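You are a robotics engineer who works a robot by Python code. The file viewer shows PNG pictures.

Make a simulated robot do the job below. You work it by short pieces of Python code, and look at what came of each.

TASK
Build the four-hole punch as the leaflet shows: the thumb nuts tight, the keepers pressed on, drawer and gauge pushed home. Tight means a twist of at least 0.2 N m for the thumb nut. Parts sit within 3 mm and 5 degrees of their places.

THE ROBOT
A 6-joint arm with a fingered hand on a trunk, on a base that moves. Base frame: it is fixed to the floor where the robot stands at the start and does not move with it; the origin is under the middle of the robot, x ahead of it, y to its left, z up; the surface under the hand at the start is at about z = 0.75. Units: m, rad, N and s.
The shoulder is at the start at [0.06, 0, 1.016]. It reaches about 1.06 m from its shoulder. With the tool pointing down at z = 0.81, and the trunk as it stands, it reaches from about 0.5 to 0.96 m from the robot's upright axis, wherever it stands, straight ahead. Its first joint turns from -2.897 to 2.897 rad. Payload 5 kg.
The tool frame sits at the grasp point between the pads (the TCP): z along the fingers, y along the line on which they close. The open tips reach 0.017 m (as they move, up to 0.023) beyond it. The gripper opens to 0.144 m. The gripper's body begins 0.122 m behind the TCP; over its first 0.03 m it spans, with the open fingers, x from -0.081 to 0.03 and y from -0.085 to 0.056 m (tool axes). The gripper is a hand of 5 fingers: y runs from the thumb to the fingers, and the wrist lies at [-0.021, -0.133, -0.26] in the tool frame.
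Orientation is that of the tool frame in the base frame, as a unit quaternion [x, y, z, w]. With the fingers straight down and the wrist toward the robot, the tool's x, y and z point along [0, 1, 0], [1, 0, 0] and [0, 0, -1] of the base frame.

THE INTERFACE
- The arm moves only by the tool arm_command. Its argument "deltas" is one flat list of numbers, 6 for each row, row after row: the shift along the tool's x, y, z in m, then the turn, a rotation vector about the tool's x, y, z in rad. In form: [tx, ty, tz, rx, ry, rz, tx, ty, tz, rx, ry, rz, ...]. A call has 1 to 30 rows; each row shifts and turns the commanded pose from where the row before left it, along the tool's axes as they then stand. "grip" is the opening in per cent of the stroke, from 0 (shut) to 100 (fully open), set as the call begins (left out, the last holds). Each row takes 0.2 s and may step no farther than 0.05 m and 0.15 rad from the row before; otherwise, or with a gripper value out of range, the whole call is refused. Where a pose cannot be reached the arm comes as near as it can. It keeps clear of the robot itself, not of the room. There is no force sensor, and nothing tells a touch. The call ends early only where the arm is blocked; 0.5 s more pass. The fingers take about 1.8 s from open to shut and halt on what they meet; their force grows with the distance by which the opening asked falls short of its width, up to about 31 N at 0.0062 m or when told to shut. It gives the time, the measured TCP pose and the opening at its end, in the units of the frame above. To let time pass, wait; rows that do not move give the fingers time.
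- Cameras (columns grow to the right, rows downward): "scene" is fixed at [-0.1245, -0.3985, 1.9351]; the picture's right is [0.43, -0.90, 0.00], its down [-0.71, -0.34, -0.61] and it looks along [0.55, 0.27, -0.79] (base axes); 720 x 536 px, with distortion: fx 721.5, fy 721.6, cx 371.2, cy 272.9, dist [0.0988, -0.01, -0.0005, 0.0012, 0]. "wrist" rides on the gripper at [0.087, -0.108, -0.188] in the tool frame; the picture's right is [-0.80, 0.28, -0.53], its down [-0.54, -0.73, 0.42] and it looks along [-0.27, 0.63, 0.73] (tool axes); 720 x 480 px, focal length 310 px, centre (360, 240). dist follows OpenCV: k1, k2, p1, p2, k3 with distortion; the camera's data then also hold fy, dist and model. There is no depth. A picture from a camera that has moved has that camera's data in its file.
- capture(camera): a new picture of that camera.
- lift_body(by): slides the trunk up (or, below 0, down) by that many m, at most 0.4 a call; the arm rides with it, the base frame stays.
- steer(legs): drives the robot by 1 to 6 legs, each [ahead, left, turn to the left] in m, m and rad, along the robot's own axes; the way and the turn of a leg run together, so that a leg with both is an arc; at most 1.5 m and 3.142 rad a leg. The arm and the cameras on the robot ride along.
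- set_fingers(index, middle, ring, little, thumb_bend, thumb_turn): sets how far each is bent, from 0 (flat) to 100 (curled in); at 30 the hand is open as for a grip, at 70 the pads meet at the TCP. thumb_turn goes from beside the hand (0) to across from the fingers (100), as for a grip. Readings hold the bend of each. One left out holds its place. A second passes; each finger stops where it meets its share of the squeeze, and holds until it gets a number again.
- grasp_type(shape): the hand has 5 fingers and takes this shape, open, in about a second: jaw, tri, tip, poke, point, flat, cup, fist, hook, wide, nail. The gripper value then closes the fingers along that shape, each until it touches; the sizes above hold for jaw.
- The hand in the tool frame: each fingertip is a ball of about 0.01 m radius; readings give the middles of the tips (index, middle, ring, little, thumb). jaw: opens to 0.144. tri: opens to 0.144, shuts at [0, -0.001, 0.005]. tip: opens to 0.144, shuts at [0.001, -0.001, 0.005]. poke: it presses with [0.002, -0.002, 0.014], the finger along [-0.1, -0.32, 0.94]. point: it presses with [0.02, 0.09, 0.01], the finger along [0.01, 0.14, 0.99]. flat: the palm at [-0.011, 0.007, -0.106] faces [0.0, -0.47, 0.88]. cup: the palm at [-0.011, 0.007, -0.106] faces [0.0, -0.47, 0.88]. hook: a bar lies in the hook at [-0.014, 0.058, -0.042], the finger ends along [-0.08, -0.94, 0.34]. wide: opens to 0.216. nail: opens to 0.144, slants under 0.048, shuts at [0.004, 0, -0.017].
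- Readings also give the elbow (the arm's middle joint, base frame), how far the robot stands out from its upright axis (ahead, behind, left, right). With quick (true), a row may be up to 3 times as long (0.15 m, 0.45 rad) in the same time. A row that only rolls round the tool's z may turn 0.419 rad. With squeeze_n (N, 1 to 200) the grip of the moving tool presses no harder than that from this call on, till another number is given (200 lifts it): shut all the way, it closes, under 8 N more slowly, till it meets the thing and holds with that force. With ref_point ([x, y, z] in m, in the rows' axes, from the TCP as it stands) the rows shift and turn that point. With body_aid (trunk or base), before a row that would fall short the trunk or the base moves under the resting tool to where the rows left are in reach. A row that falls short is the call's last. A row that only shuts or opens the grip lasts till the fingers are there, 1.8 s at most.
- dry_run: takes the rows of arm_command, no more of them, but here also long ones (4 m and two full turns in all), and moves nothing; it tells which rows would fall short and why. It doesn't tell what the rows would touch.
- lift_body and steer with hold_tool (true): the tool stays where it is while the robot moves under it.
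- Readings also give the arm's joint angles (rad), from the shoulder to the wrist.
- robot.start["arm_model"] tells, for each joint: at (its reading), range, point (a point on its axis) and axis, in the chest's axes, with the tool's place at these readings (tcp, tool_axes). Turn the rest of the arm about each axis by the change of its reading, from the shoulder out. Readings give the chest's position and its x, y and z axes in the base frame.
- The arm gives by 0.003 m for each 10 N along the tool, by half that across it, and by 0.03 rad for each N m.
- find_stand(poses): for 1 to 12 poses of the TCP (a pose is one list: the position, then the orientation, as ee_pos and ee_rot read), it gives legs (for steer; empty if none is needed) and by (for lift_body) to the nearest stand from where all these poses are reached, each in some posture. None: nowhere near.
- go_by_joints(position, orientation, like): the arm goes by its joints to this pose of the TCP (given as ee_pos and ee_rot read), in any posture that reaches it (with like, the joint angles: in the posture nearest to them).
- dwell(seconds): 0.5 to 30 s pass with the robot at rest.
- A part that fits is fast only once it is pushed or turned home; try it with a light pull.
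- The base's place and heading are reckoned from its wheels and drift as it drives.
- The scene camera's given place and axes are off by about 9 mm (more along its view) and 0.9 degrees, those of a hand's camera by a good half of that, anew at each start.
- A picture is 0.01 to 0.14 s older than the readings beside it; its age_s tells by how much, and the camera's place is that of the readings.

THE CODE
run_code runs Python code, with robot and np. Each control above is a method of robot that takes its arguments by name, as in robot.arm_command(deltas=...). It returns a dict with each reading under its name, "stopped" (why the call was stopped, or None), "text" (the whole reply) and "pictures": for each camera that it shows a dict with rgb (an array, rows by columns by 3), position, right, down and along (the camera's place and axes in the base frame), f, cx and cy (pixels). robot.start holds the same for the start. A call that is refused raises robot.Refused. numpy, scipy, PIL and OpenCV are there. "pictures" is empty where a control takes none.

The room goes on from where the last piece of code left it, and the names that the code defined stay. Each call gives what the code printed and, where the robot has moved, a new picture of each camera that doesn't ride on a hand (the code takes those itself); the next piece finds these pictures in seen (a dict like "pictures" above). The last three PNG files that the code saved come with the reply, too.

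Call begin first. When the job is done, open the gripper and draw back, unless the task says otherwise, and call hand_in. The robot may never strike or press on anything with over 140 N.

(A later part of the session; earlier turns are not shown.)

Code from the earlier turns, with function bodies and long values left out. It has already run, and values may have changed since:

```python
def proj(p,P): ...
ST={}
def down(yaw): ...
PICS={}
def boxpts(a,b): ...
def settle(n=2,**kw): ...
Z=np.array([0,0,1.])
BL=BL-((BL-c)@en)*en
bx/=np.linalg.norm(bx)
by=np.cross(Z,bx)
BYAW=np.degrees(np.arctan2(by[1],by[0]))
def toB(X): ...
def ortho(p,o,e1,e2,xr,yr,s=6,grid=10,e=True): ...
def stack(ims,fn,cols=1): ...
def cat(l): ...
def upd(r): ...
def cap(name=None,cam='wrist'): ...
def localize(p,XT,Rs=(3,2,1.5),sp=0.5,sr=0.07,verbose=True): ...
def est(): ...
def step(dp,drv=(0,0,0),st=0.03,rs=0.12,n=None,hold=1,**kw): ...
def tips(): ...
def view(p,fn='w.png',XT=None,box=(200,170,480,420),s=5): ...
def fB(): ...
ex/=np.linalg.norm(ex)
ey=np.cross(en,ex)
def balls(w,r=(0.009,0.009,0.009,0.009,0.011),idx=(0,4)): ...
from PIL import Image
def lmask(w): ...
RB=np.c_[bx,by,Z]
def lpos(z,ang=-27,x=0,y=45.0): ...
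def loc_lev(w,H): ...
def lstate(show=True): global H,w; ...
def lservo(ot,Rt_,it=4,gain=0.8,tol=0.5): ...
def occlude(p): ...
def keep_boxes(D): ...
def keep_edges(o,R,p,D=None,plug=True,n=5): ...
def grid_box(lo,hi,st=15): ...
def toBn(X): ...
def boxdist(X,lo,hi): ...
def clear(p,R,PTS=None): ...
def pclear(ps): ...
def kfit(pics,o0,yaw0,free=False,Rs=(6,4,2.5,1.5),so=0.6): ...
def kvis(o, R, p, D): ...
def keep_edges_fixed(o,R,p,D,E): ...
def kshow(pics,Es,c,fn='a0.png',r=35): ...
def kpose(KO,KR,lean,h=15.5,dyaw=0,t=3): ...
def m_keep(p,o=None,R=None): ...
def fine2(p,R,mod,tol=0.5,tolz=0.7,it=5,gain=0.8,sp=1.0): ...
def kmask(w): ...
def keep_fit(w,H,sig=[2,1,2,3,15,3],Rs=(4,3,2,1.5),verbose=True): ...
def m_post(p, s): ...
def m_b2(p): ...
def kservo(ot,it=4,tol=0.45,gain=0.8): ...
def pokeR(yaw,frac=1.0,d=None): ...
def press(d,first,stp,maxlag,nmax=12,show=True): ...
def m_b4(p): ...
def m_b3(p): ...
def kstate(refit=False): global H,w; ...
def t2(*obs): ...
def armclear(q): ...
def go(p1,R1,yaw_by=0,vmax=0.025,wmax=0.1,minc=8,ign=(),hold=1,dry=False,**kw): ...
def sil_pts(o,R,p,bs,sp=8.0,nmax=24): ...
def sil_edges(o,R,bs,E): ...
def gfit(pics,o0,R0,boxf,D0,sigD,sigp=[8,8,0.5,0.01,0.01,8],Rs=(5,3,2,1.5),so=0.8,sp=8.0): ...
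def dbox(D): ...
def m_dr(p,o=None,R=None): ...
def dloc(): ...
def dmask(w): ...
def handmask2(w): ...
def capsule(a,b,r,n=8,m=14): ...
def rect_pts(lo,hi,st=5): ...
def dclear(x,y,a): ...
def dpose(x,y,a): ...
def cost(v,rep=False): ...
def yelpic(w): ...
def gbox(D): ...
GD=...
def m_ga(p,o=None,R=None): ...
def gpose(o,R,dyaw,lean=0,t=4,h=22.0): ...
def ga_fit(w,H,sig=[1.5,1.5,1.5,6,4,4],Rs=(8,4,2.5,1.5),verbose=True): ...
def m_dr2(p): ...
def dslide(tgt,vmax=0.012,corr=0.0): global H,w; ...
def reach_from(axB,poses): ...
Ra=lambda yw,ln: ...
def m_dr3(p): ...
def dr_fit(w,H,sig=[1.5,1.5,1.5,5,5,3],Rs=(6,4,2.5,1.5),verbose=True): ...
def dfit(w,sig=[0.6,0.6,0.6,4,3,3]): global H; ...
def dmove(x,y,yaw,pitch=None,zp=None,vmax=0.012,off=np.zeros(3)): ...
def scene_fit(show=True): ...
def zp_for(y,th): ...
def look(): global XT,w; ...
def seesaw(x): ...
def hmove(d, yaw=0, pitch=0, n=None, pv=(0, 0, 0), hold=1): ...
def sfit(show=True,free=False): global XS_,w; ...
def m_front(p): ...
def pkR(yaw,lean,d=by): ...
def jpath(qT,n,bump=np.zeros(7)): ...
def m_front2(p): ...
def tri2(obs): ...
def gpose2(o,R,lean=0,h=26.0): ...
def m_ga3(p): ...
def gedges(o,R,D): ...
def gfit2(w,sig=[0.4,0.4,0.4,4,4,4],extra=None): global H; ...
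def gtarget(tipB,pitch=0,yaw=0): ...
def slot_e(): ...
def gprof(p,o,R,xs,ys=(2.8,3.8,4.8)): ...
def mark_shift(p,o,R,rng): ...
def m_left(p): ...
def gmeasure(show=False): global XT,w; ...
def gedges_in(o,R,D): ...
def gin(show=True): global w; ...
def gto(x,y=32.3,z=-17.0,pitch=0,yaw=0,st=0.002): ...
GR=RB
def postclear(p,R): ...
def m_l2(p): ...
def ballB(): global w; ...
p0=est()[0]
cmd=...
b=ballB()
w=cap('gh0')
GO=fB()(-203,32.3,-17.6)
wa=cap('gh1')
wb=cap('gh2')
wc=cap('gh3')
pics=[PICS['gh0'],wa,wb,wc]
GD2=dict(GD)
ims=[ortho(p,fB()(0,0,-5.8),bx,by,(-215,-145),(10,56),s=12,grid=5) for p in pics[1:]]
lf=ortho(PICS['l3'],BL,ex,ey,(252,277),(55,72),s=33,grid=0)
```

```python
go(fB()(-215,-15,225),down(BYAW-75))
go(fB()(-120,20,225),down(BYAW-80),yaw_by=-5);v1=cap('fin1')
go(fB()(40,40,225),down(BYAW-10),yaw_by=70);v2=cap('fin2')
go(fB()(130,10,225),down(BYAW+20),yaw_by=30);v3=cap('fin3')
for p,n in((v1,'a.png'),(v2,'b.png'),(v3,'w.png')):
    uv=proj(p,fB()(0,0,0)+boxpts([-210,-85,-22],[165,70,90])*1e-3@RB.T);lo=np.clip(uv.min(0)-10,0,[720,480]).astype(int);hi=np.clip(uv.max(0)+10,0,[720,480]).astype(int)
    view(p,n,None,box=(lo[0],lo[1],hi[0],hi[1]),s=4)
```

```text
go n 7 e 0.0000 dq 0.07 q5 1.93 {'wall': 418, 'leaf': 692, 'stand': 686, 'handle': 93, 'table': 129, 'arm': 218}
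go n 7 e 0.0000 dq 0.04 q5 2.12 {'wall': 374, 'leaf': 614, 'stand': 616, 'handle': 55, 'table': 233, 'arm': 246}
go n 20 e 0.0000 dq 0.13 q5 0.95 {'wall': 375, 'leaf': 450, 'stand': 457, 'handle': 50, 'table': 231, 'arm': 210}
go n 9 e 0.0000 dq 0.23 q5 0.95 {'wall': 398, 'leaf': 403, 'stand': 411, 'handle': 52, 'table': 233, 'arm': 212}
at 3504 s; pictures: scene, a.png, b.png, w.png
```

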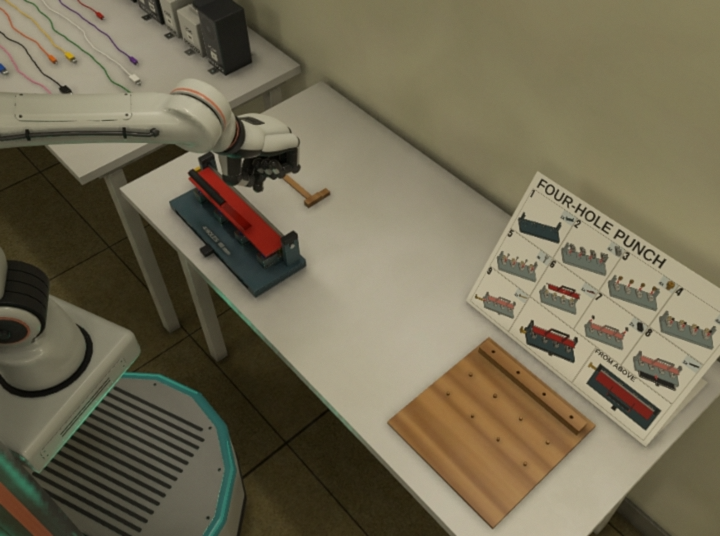

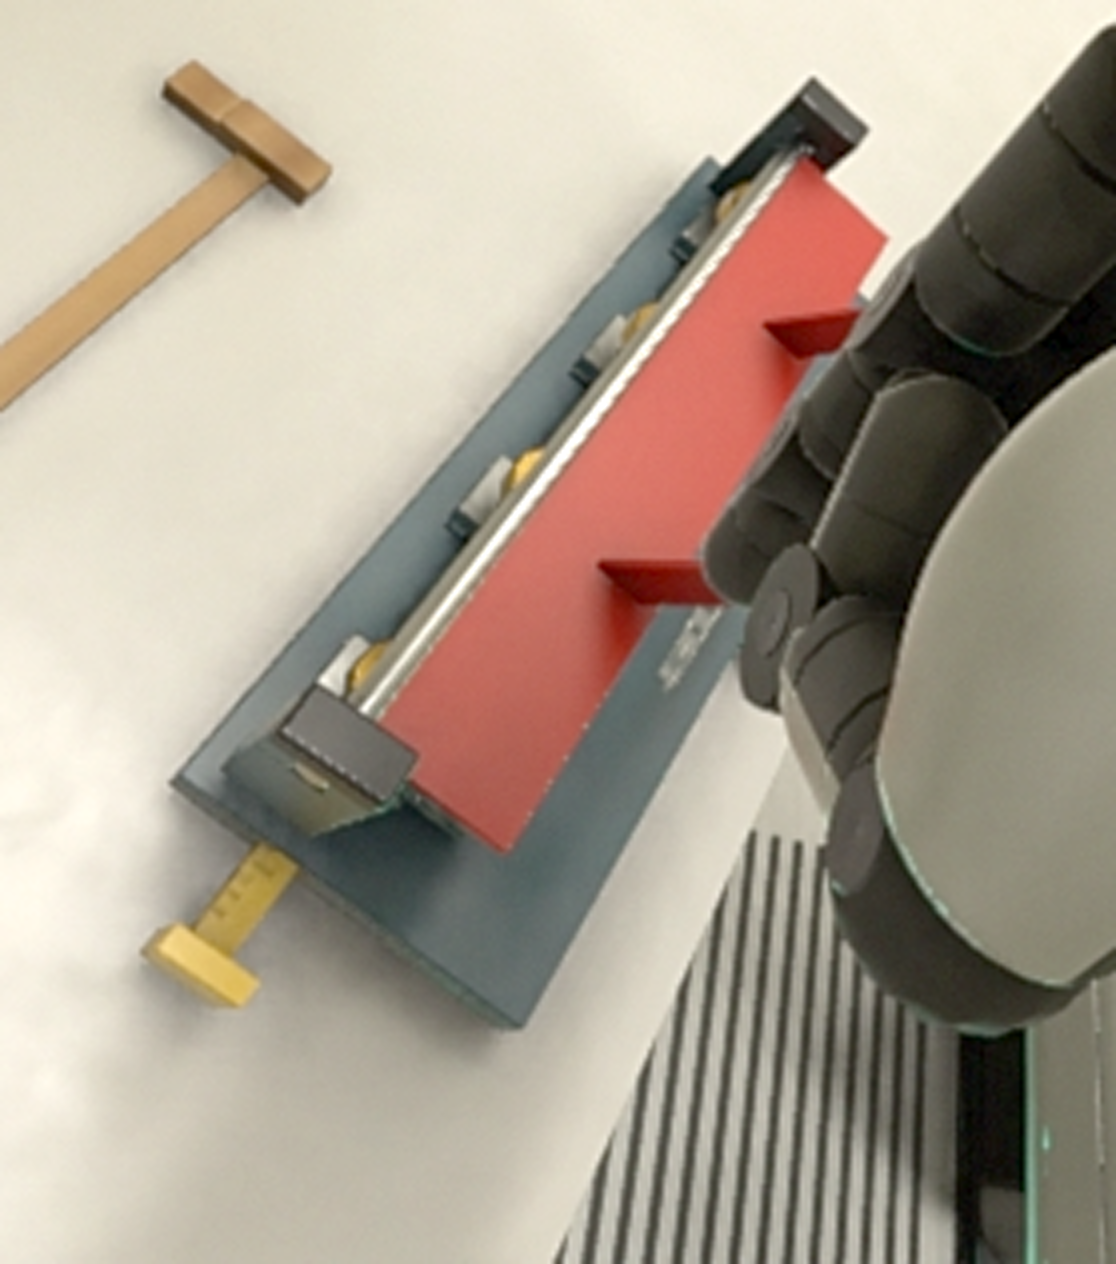

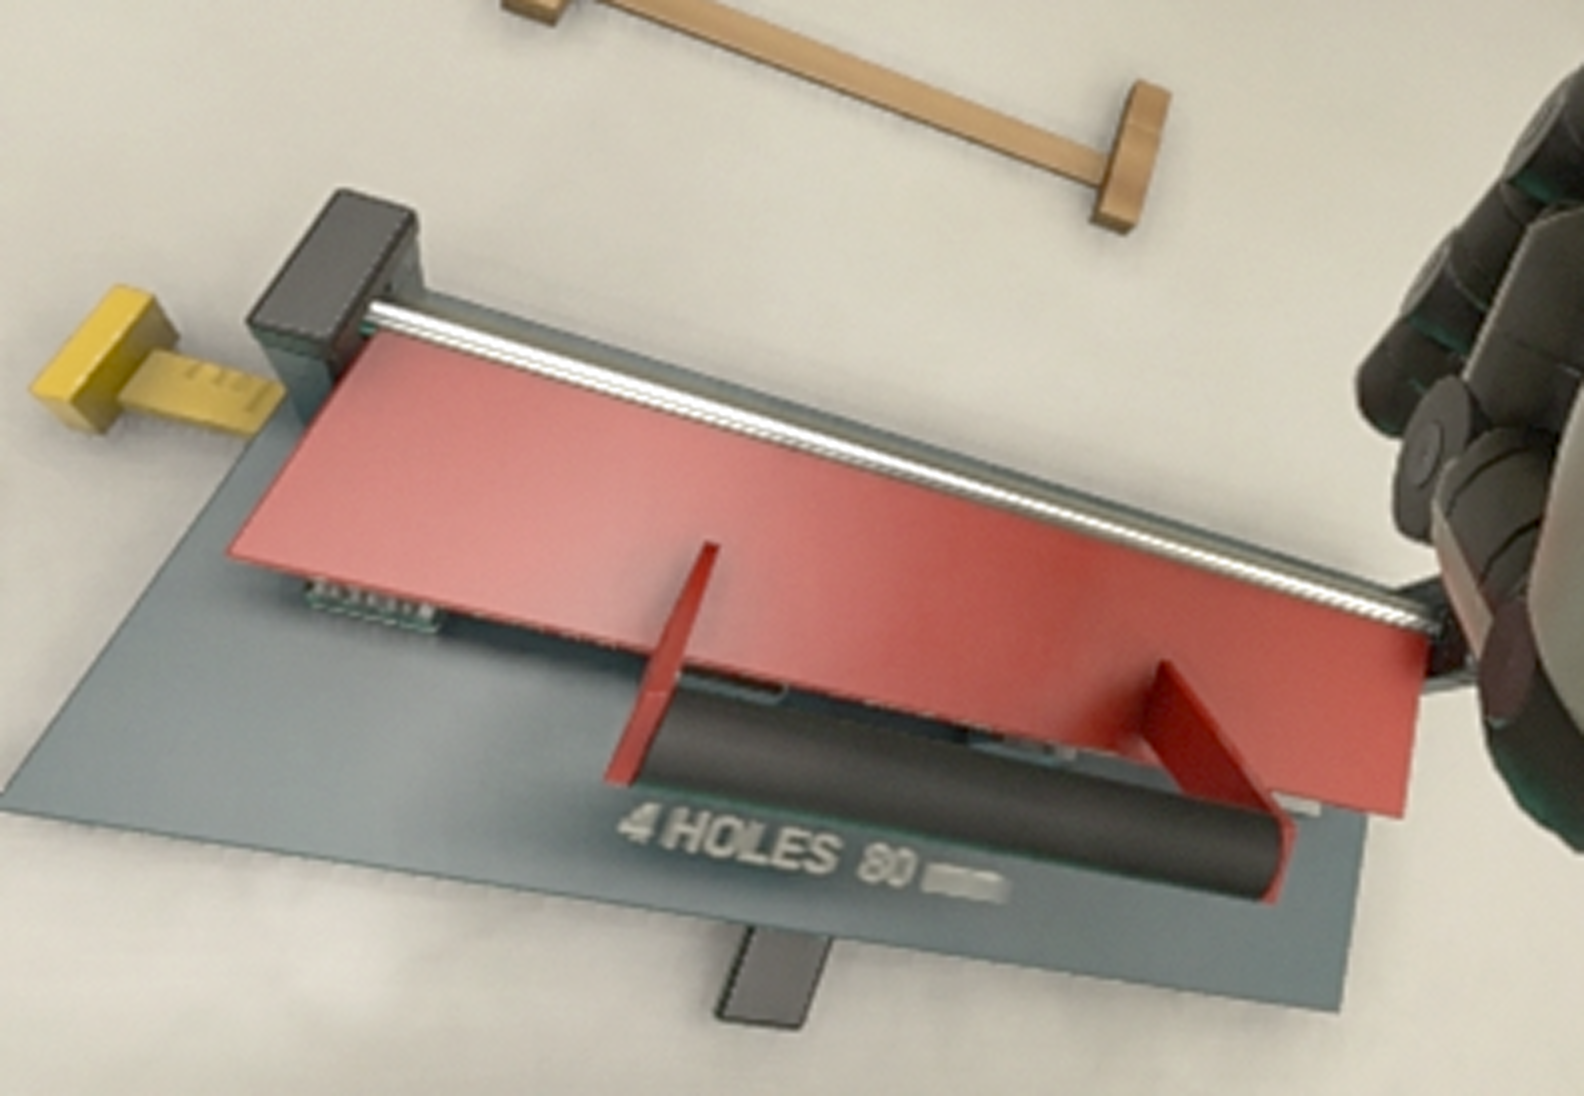

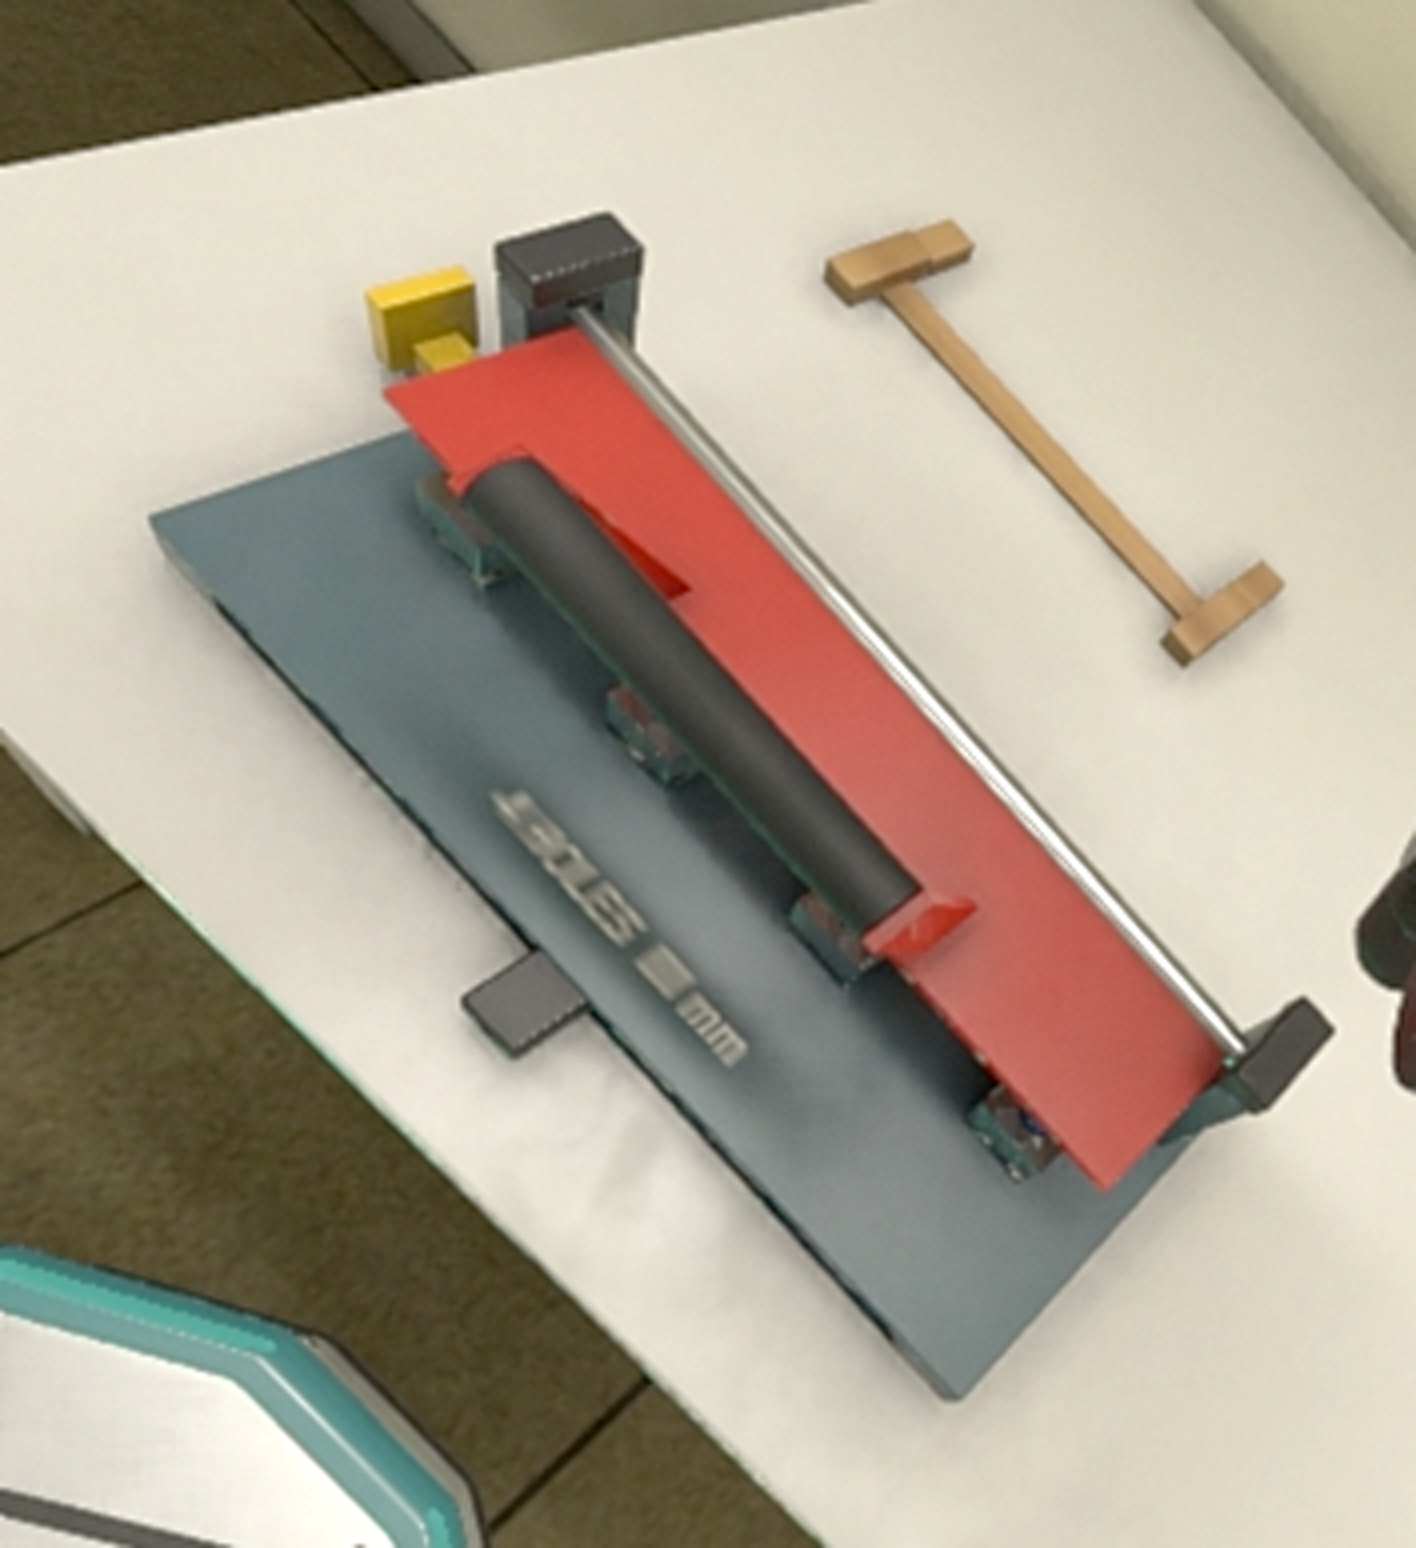

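```python
ims=[]
for p in(v2,v3):
    x=localize(p,m_b3(p),sp=0.8);ims.append(ortho(p,fB()(0,0,-5.8),bx,by,(-30,30),(-95,-45),s=14,grid=5))
stack(ims,'w.png',2)
go(fB()(300,-30,260),down(BYAW+5),yaw_by=-15,vmax=0.035)
upd(robot.grasp_type(shape='jaw'));settle(3,grip=100,squeeze_n=200)
upd(robot.dwell(seconds=3));print(ST['gripper_width'],toB(est()[0]))
s=cap('sc','scene');Image.fromarray(s['rgb']).resize((1440,1072),Image.LANCZOS).save('s.png')
```

```text
[-1.    0.6  -0.45  0.    0.05 -0.03] sd [0.27 0.28 0.23 0.06 0.06 0.03] n 91 med 0.09
[-0.57  0.23  1.02  0.04  0.01 -0.  ] sd [0.28 0.3  0.34 0.06 0.07 0.04] n 63 med 0.05
go n 8 e 0.0000 dq 0.07 q5 1.25 {'wall': 407, 'leaf': 369, 'stand': 373, 'handle': 70, 'table': 231, 'arm': 237}
0.1434 [300.9189 -30.5772 259.3332]
at 3511 s; pictures: scene, w.png, s.png
```

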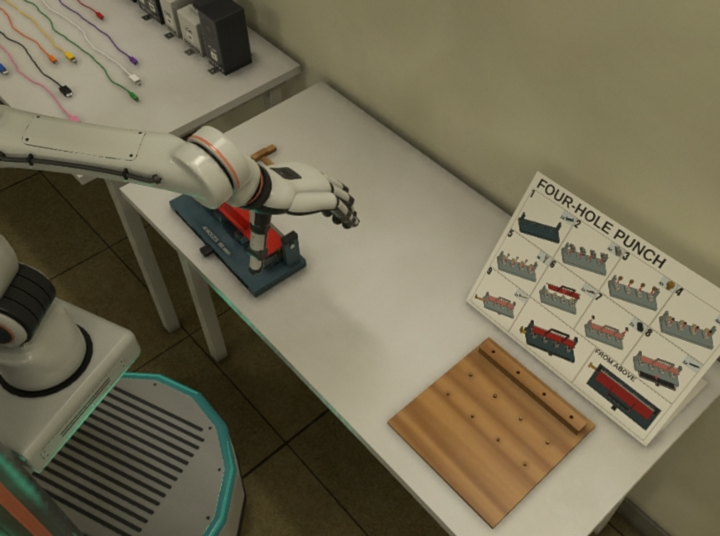

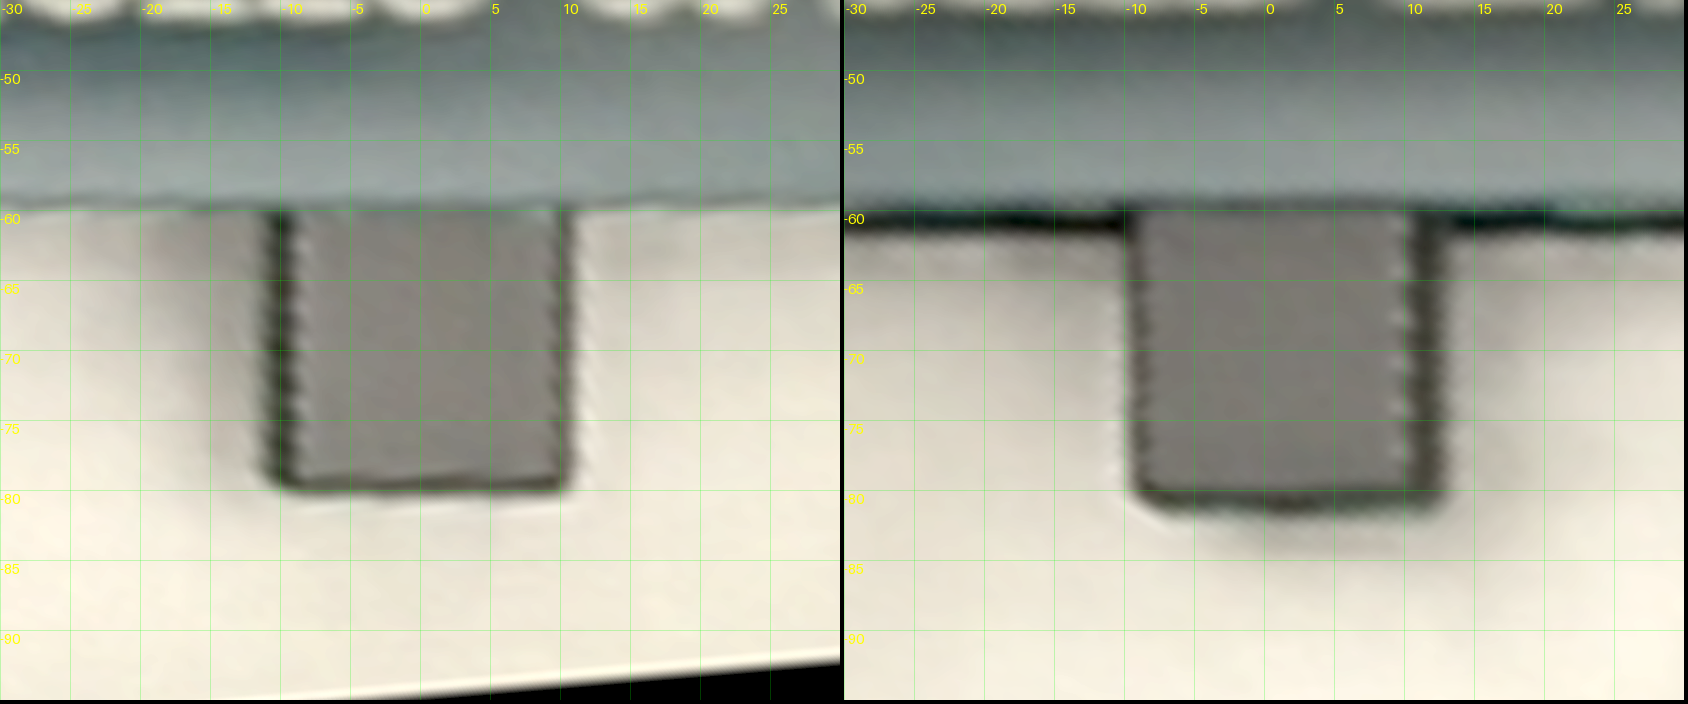

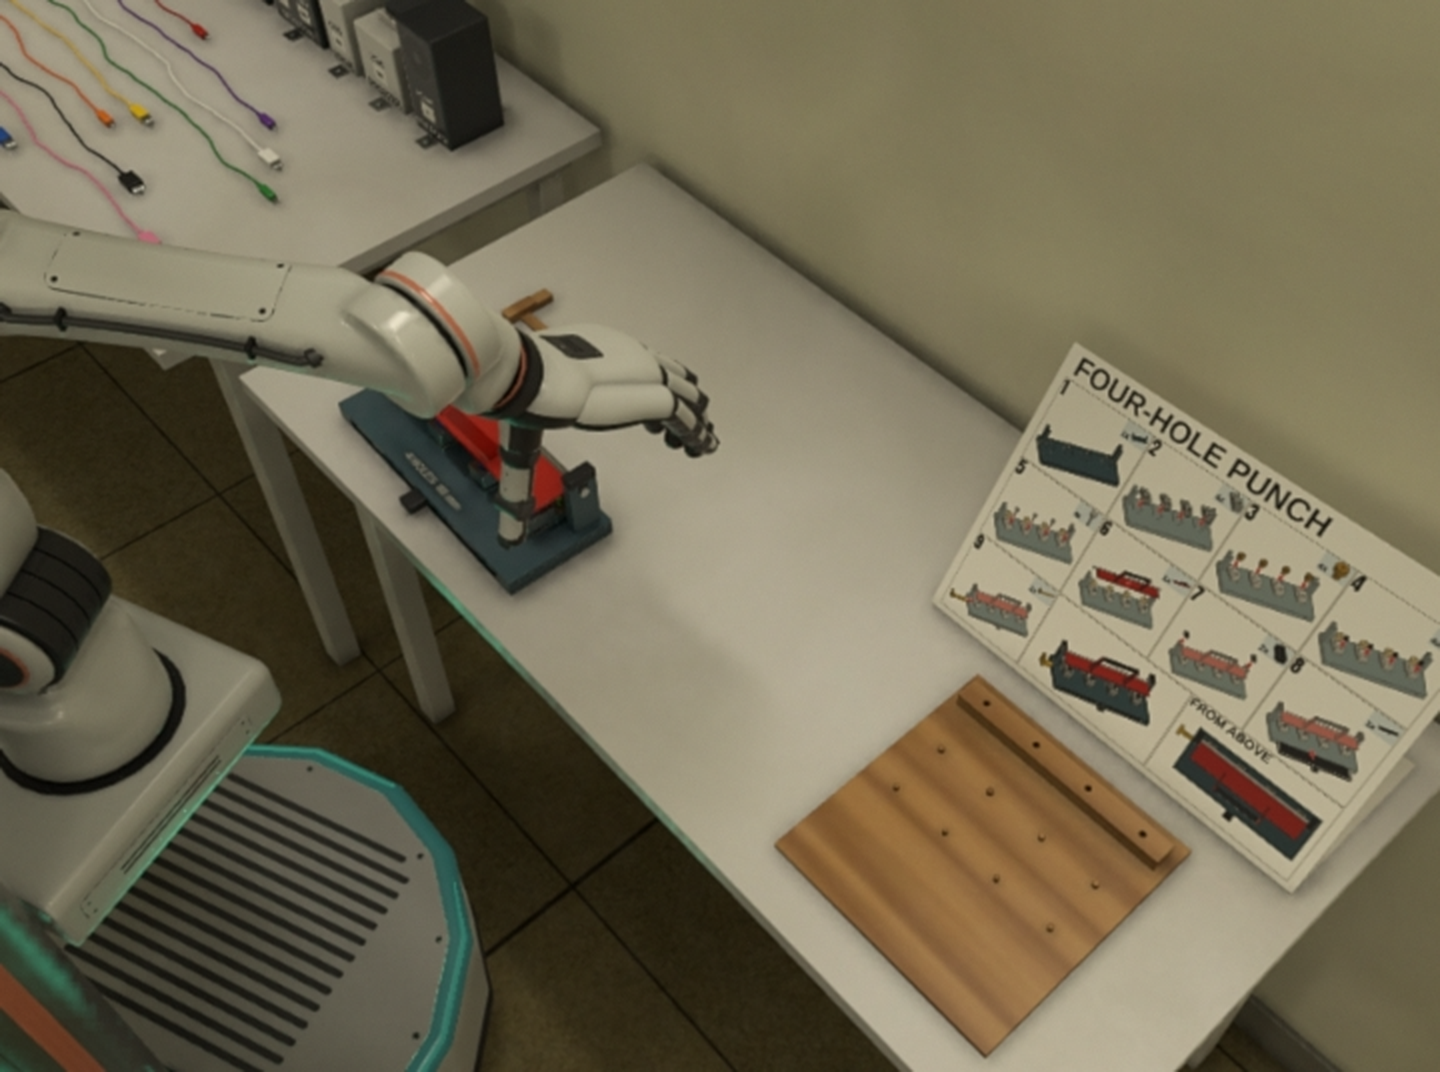

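```python
go(fB()(470,-200,260),down(BYAW-25),yaw_by=-30,vmax=0.035)
upd(robot.dwell(seconds=2));print(ST['gripper_width'],toB(est()[0]))
s=cap('sc','scene');view(s,'s.png',None,box=(150,125,345,310),s=6)
```

```text
go n 11 e 0.0000 dq 0.07 q5 1.35 {'wall': 466, 'leaf': 371, 'stand': 372, 'handle': 239, 'table': 267, 'arm': 309}
0.1434 [ 467.3187 -200.8052  260.9418]
at 3517 s; pictures: scene, s.png
```

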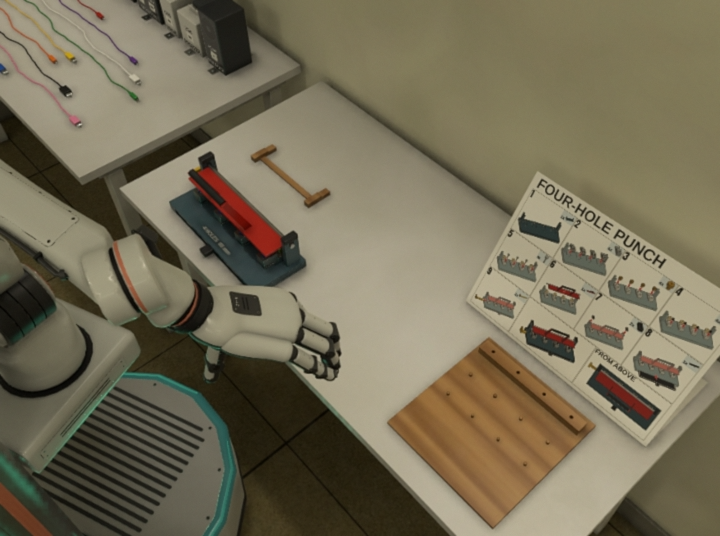

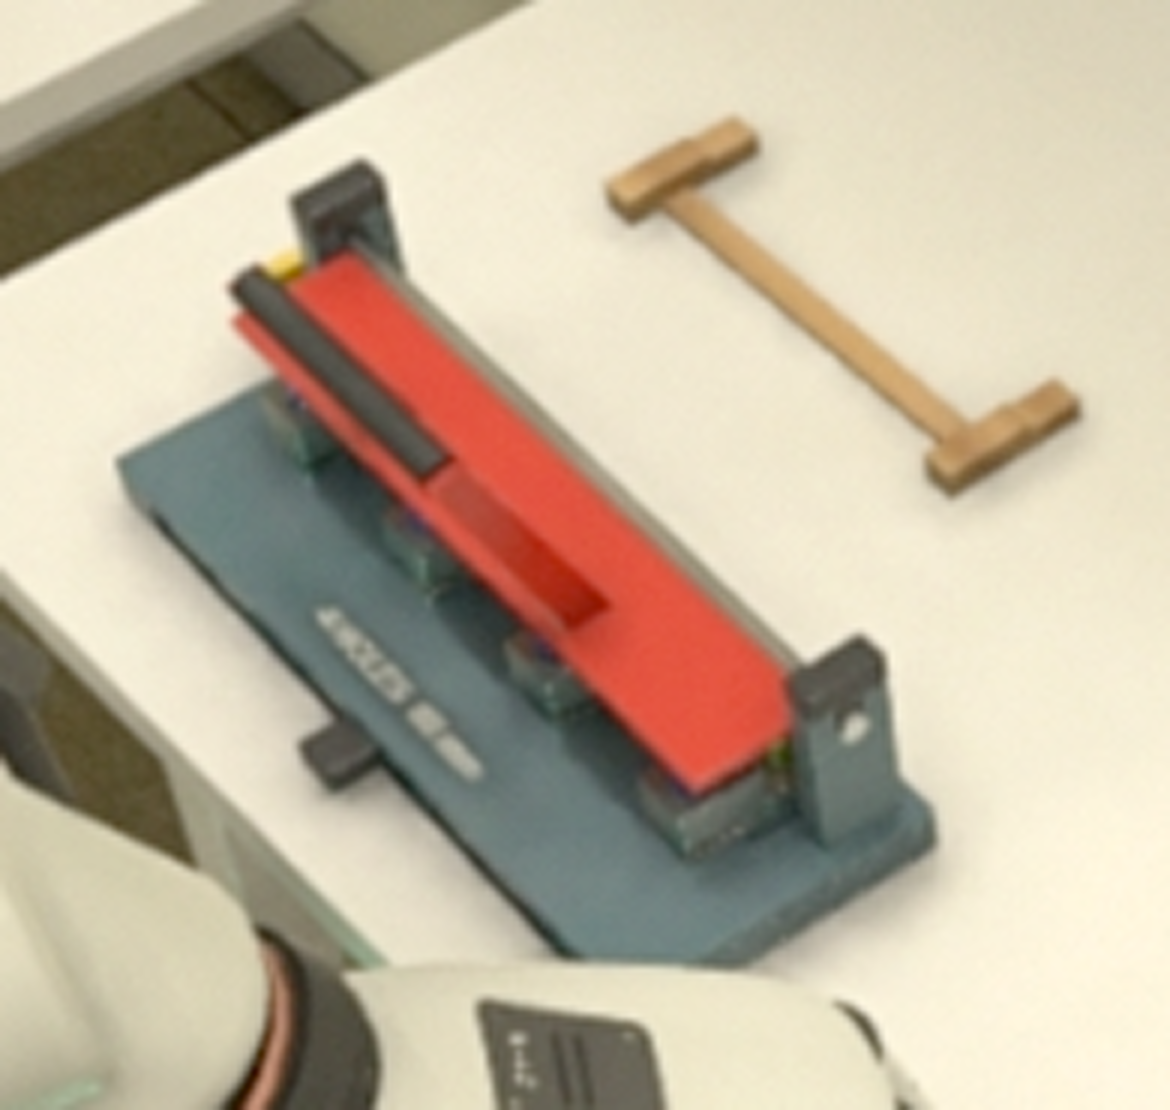

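Request:
hand_in()

```text
Handed in.
```

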